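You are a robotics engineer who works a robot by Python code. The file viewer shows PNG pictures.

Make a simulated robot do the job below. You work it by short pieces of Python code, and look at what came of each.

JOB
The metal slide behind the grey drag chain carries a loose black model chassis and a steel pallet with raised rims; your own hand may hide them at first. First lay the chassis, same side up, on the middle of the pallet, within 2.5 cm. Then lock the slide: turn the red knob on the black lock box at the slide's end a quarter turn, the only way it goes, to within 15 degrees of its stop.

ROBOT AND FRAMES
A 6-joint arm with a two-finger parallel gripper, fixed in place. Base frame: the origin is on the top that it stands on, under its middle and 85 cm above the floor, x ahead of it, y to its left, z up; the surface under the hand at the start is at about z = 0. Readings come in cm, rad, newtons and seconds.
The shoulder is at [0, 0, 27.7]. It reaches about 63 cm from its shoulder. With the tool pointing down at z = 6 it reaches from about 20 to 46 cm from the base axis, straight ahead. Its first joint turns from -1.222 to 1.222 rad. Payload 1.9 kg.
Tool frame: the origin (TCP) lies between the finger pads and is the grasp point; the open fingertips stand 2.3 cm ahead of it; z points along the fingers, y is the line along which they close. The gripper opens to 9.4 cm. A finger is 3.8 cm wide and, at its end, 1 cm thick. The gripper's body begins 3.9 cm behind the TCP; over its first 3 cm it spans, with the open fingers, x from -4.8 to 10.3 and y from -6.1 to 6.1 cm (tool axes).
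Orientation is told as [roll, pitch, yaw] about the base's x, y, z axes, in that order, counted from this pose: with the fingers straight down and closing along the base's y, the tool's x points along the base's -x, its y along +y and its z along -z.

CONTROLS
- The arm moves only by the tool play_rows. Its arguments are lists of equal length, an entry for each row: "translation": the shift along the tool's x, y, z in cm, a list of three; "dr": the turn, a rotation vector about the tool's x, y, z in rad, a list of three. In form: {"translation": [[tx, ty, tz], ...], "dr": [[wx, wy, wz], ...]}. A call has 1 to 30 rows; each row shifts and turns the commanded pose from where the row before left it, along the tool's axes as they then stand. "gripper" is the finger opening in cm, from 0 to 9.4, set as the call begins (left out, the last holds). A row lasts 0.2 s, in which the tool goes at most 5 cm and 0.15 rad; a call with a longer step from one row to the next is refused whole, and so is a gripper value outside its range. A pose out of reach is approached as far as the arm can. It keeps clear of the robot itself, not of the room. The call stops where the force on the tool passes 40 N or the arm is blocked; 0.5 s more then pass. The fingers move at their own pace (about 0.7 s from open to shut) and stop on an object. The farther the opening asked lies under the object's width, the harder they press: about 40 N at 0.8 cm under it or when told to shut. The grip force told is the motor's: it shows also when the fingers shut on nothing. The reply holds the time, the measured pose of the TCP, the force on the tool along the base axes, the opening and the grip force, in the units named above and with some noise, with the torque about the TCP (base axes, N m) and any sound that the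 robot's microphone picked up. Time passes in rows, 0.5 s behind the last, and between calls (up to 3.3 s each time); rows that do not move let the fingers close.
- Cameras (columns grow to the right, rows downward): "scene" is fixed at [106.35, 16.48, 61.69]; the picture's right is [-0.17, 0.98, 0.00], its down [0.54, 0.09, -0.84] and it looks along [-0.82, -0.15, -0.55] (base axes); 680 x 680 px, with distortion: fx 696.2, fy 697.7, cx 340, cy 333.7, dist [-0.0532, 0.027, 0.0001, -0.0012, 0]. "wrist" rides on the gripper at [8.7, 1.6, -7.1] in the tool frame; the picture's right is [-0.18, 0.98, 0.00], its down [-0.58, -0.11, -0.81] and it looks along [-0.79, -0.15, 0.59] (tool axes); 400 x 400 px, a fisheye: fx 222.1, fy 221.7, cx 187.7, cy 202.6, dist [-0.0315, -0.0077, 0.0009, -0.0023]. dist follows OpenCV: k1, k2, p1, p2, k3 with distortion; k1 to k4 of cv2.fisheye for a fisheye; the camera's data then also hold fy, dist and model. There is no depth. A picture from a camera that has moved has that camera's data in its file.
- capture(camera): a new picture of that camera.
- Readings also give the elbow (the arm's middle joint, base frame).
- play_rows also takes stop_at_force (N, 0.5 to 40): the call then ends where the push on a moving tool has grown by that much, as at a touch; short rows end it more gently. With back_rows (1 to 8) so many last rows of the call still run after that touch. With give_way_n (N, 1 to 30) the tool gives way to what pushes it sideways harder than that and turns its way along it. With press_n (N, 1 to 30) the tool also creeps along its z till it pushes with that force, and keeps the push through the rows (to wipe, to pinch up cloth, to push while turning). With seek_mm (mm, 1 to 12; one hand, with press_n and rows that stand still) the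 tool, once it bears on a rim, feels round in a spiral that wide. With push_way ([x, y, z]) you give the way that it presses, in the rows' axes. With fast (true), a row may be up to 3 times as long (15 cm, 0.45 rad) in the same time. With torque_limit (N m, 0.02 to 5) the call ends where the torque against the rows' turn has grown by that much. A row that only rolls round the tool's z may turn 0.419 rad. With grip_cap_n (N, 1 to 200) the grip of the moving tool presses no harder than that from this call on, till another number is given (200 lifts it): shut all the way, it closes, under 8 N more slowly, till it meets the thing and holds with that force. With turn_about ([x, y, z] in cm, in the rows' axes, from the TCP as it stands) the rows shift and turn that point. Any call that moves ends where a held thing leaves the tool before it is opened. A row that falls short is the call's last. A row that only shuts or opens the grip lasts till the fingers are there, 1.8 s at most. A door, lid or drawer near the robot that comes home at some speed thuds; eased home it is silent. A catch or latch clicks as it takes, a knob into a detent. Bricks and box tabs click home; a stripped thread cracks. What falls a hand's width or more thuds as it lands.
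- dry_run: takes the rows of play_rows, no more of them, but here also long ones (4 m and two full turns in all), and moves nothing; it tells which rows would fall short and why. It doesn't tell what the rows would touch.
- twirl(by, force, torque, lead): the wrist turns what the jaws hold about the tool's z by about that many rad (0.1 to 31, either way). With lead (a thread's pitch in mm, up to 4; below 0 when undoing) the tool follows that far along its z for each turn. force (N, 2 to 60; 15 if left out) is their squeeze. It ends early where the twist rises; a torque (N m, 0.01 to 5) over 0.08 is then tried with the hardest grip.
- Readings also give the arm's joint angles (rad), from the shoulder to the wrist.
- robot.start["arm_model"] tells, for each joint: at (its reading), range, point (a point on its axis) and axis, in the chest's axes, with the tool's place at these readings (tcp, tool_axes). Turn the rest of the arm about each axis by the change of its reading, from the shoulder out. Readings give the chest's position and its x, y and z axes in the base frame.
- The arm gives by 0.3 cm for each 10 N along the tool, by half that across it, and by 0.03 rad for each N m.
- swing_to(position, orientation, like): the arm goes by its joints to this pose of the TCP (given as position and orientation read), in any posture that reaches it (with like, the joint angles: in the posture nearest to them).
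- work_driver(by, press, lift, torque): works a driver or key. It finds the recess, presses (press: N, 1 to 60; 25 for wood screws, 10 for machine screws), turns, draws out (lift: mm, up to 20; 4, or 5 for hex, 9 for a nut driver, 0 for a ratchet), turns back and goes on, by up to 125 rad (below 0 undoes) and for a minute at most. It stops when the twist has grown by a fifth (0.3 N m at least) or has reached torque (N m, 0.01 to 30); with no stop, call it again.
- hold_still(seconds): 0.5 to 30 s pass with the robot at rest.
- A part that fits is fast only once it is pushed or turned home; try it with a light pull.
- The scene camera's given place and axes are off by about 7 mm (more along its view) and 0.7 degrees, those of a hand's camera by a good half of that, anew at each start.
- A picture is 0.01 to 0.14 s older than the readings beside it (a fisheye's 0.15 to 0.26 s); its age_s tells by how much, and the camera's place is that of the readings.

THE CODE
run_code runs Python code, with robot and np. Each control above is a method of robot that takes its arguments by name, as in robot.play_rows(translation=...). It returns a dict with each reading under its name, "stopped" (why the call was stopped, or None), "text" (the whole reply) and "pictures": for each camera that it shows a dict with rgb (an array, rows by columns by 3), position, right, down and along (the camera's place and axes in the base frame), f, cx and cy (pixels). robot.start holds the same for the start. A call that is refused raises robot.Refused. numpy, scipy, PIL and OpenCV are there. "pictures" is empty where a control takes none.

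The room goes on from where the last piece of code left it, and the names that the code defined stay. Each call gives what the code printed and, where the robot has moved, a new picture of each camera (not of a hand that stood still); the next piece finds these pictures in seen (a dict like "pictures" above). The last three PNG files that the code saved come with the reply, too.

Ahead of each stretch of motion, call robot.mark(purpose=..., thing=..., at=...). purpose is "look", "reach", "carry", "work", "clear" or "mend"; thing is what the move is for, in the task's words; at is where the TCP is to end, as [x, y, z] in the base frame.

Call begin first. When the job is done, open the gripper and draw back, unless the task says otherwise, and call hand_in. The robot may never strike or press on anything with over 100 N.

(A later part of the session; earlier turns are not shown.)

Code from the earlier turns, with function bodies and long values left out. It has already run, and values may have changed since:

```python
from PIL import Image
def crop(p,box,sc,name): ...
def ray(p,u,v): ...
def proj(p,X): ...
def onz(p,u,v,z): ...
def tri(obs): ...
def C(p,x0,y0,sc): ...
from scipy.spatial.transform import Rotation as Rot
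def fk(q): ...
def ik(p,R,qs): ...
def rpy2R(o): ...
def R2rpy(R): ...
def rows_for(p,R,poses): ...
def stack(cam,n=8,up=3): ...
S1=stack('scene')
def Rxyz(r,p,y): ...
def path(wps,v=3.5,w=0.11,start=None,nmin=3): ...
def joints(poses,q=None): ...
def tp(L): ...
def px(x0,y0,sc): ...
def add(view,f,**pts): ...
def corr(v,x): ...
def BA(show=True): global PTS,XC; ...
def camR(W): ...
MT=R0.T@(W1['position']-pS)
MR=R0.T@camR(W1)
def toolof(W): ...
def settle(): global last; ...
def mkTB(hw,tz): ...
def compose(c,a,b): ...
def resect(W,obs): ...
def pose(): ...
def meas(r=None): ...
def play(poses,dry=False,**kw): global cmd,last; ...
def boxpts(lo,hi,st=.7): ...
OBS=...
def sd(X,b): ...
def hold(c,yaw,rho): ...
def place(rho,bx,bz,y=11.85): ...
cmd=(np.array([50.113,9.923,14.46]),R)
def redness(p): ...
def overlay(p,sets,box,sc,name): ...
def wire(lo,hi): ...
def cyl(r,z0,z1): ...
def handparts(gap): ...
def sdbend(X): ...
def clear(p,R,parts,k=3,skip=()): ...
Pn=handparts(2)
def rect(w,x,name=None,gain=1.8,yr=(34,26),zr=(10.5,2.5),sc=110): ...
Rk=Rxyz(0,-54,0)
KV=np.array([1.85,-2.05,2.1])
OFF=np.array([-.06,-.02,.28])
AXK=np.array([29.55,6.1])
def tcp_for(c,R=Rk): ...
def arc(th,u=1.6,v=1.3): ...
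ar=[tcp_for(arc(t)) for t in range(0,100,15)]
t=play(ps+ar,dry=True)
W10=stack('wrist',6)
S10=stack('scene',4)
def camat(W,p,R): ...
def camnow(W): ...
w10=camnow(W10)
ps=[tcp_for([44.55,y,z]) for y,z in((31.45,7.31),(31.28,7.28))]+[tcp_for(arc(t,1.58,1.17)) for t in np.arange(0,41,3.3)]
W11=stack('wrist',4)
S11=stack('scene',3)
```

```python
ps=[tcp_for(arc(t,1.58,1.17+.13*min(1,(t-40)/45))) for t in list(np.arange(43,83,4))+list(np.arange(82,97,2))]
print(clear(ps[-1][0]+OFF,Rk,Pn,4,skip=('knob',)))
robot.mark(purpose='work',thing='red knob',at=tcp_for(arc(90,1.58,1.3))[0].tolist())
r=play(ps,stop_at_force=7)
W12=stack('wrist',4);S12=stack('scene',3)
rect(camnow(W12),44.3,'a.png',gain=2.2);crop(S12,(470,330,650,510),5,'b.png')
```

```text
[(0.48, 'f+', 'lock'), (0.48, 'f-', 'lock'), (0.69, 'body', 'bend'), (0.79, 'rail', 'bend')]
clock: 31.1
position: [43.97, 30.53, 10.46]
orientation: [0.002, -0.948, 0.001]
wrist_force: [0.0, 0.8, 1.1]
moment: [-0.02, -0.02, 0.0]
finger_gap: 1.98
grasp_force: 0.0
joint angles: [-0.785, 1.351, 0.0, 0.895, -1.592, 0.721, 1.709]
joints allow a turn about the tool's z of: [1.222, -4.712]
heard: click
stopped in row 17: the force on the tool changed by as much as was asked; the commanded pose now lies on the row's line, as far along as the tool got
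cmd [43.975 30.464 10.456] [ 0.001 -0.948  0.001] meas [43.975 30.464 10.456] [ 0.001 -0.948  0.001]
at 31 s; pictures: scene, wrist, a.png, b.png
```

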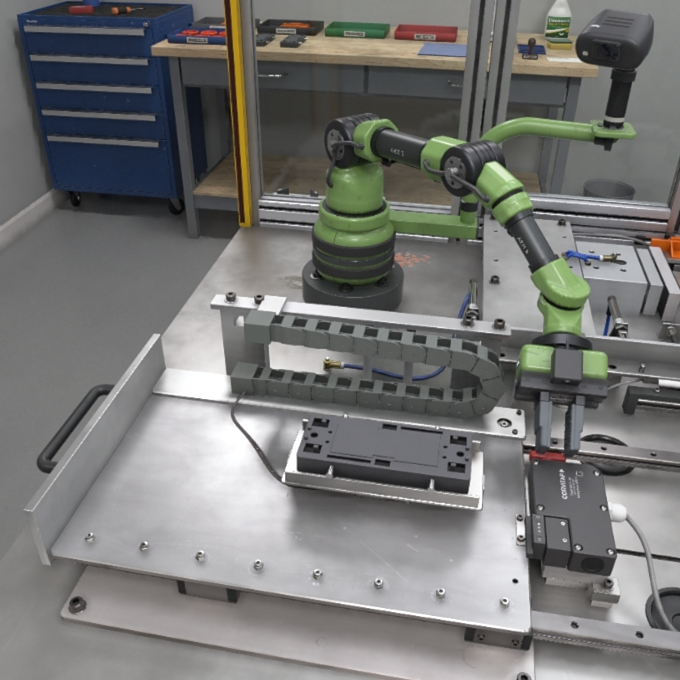

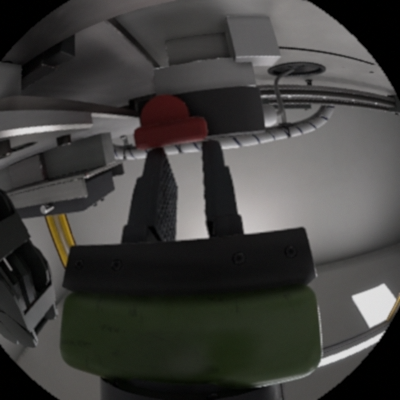

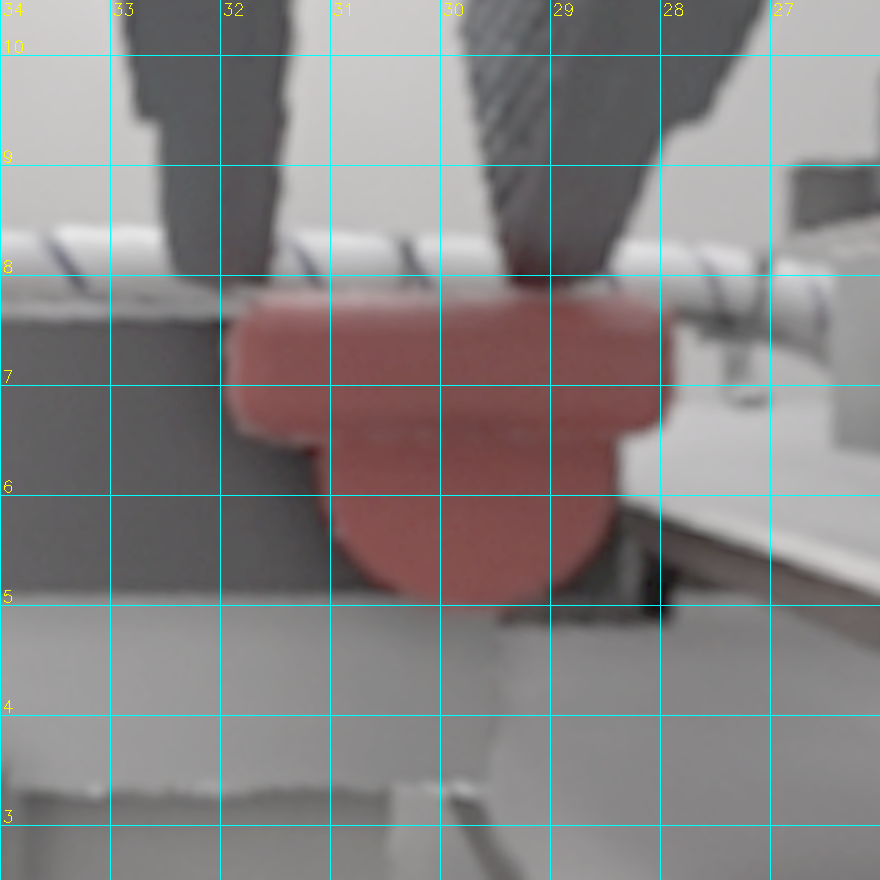

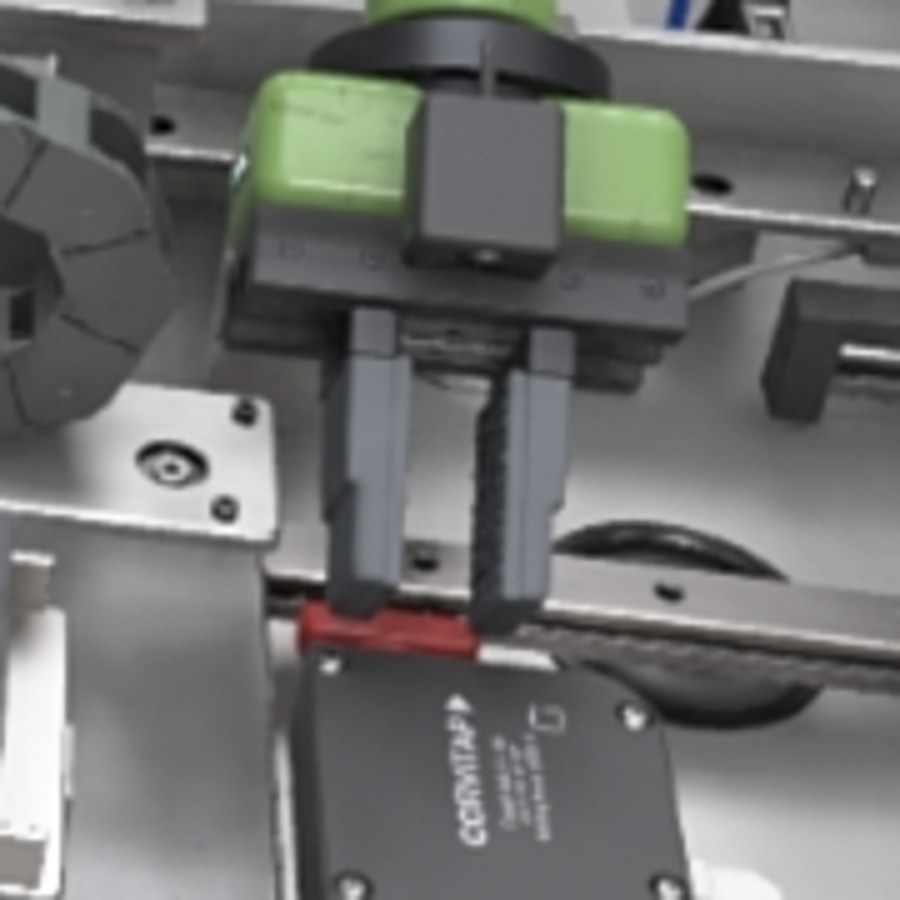

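```python
p,R=cmd
b=(p+[-.8,1.0,3.5],R)
ps1=path([(p+[-.1,.05,1.2],R),b],v=1.6)
ps2=path([([41.5,32,19],Rxyz(0,-46,0)),([37.5,31,27],Rxyz(0,-30,0))],v=3,start=b)
Pw=handparts(9.4)
print([clear(x[0]+OFF,x[1],Pn,1,skip=('knob',))[0] for x in ps1]);mn=[clear(*x,Pw,1)[0] for x in ps2];print(mn)
t=play(ps1+ps2,dry=True);assert min(mn)[0]>1 and 'every row' in t
robot.mark(purpose='clear',thing='red knob',at=[37.5,31,27])
play(ps1);play(ps2,gripper=9.4)
W13=stack('wrist',5);S13=stack('scene',5)
rect(camnow(W13),44.3,'a.png',gain=1.6);crop(S13,(260,380,640,600),3.2,'b.png')
d=np.abs(S13['rgb'].astype(int)-S1['rgb']).max(-1);Image.fromarray(np.clip(d*3,0,255).astype(np.uint8)).save('c.png')
```

```text
[(1.11, 'body', 'bend'), (1.43, 'rail', 'bend'), (2.18, 'rail', 'bend'), (2.69, 'rail', 'bend')]
[(2.28, 'f-', 'bend'), (3.51, 'f-', 'bend'), (4.54, 'f-', 'bend'), (5.76, 'f-', 'bend'), (7.56, 'f-', 'bend'), (8.5, 'f-', 'bend')]
clock: 32.7
position: [43.37, 31.46, 13.95]
orientation: [-0.003, -0.94, 0.0]
wrist_force: [-0.2, -0.3, 0.1]
moment: [0.01, 0.02, -0.01]
finger_gap: 2.01
grasp_force: 0.1
joint angles: [-0.813, 1.262, 0.0, 0.909, -1.482, 0.766, 1.573]
joints allow a turn about the tool's z of: [1.396, -4.538]
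cmd [43.175 31.464 13.956] [ 0.001 -0.948  0.001] meas [43.329 31.468 13.943] [-0.001 -0.94  -0.001]
clock: 34.5
position: [37.62, 30.94, 27.03]
orientation: [0.003, -0.514, -0.001]
wrist_force: [0.0, -0.5, -0.1]
moment: [0.0, 0.01, 0.04]
finger_gap: 9.37
grasp_force: 0.1
joint angles: [-0.813, 0.942, 0.0, 0.712, -0.787, 1.358, 0.536]
joints allow a turn about the tool's z of: [2.443, -3.491]
cmd [37.5 31.  27. ] [ 0.    -0.524  0.   ] meas [37.573 30.945 27.058] [ 0.002 -0.514 -0.002]
at 35 s; pictures: scene, wrist, a.png, b.png, c.png
```

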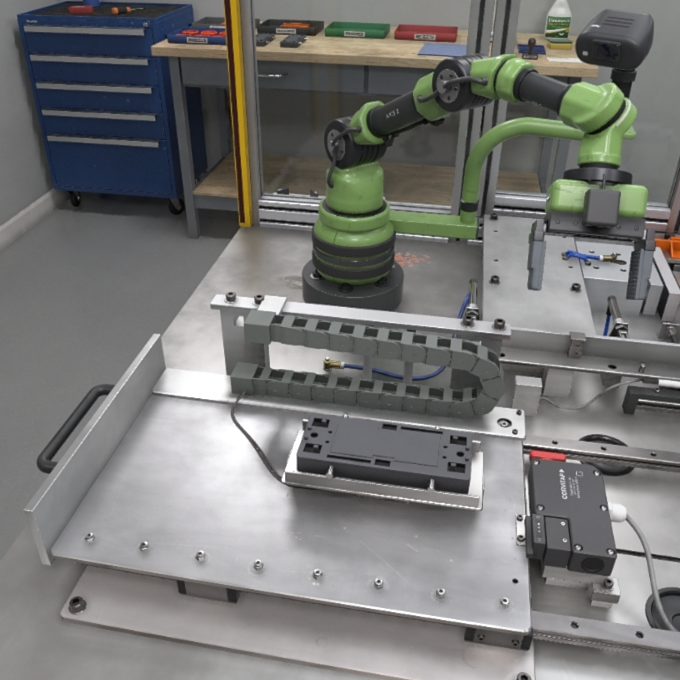

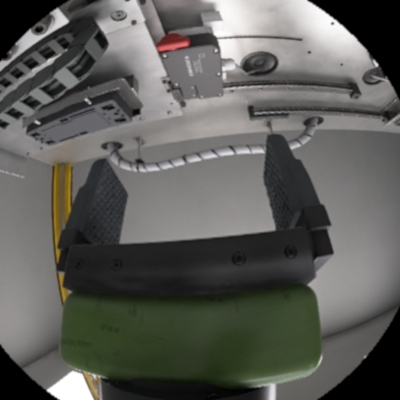

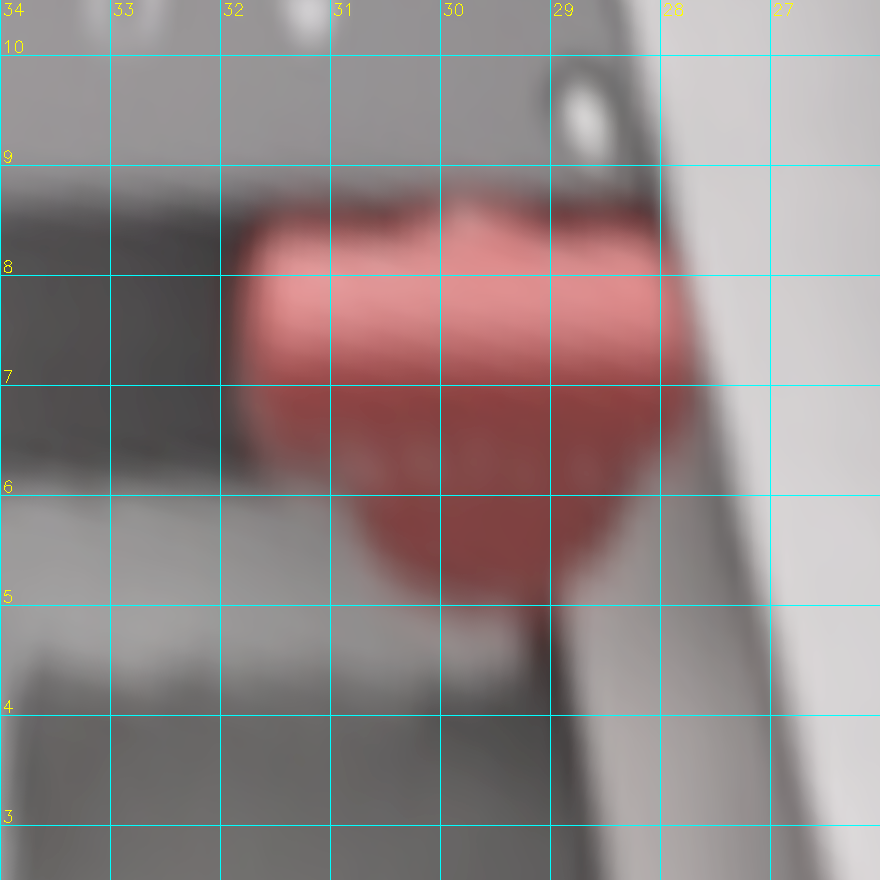

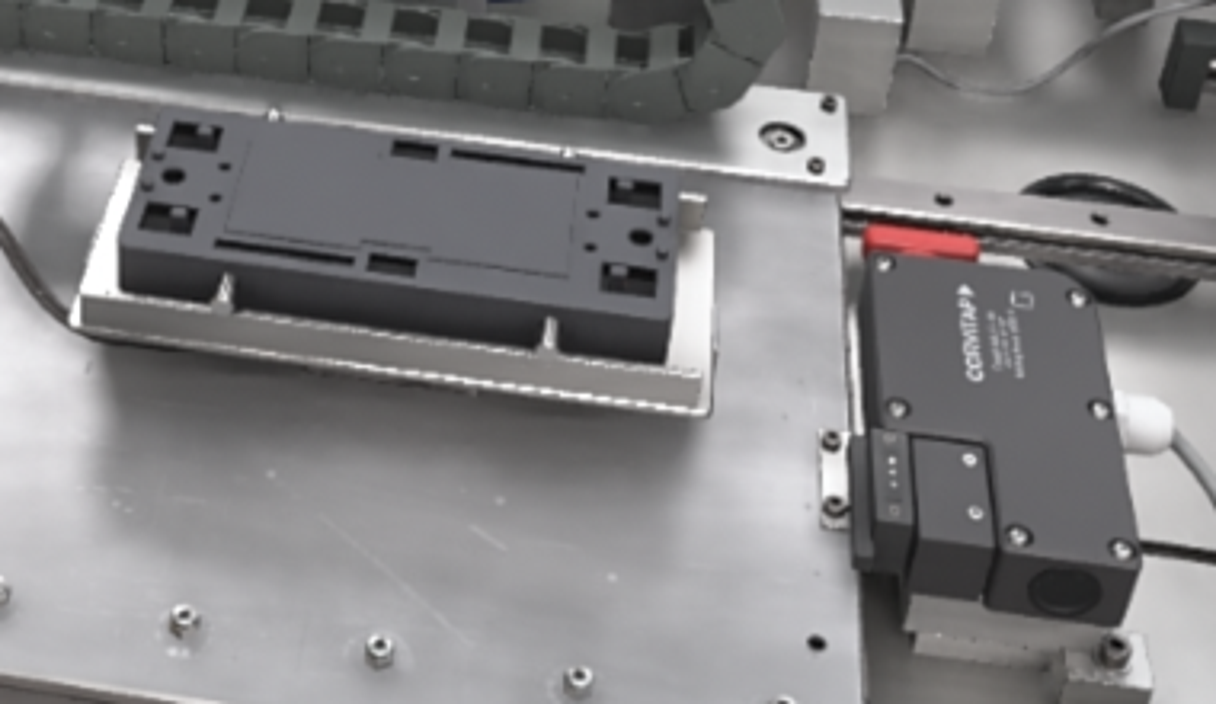

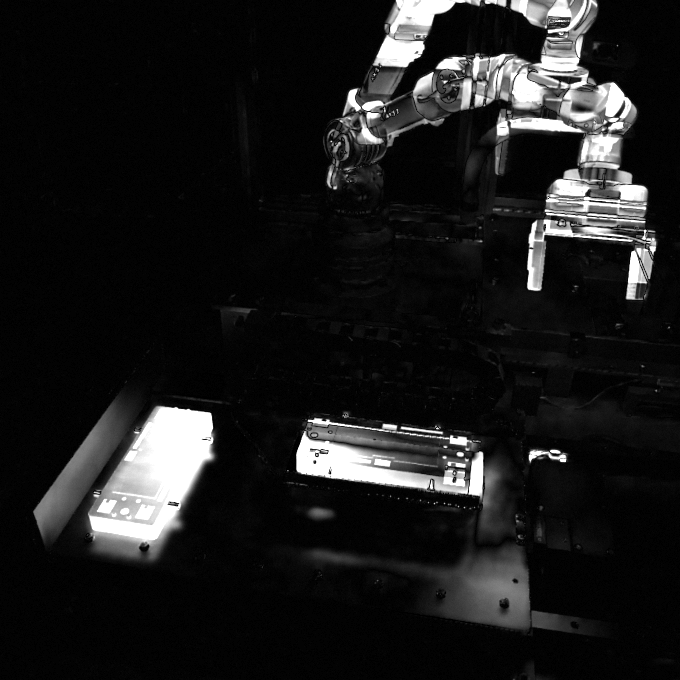

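Request:
hand_in()

```text
Handed in.
```

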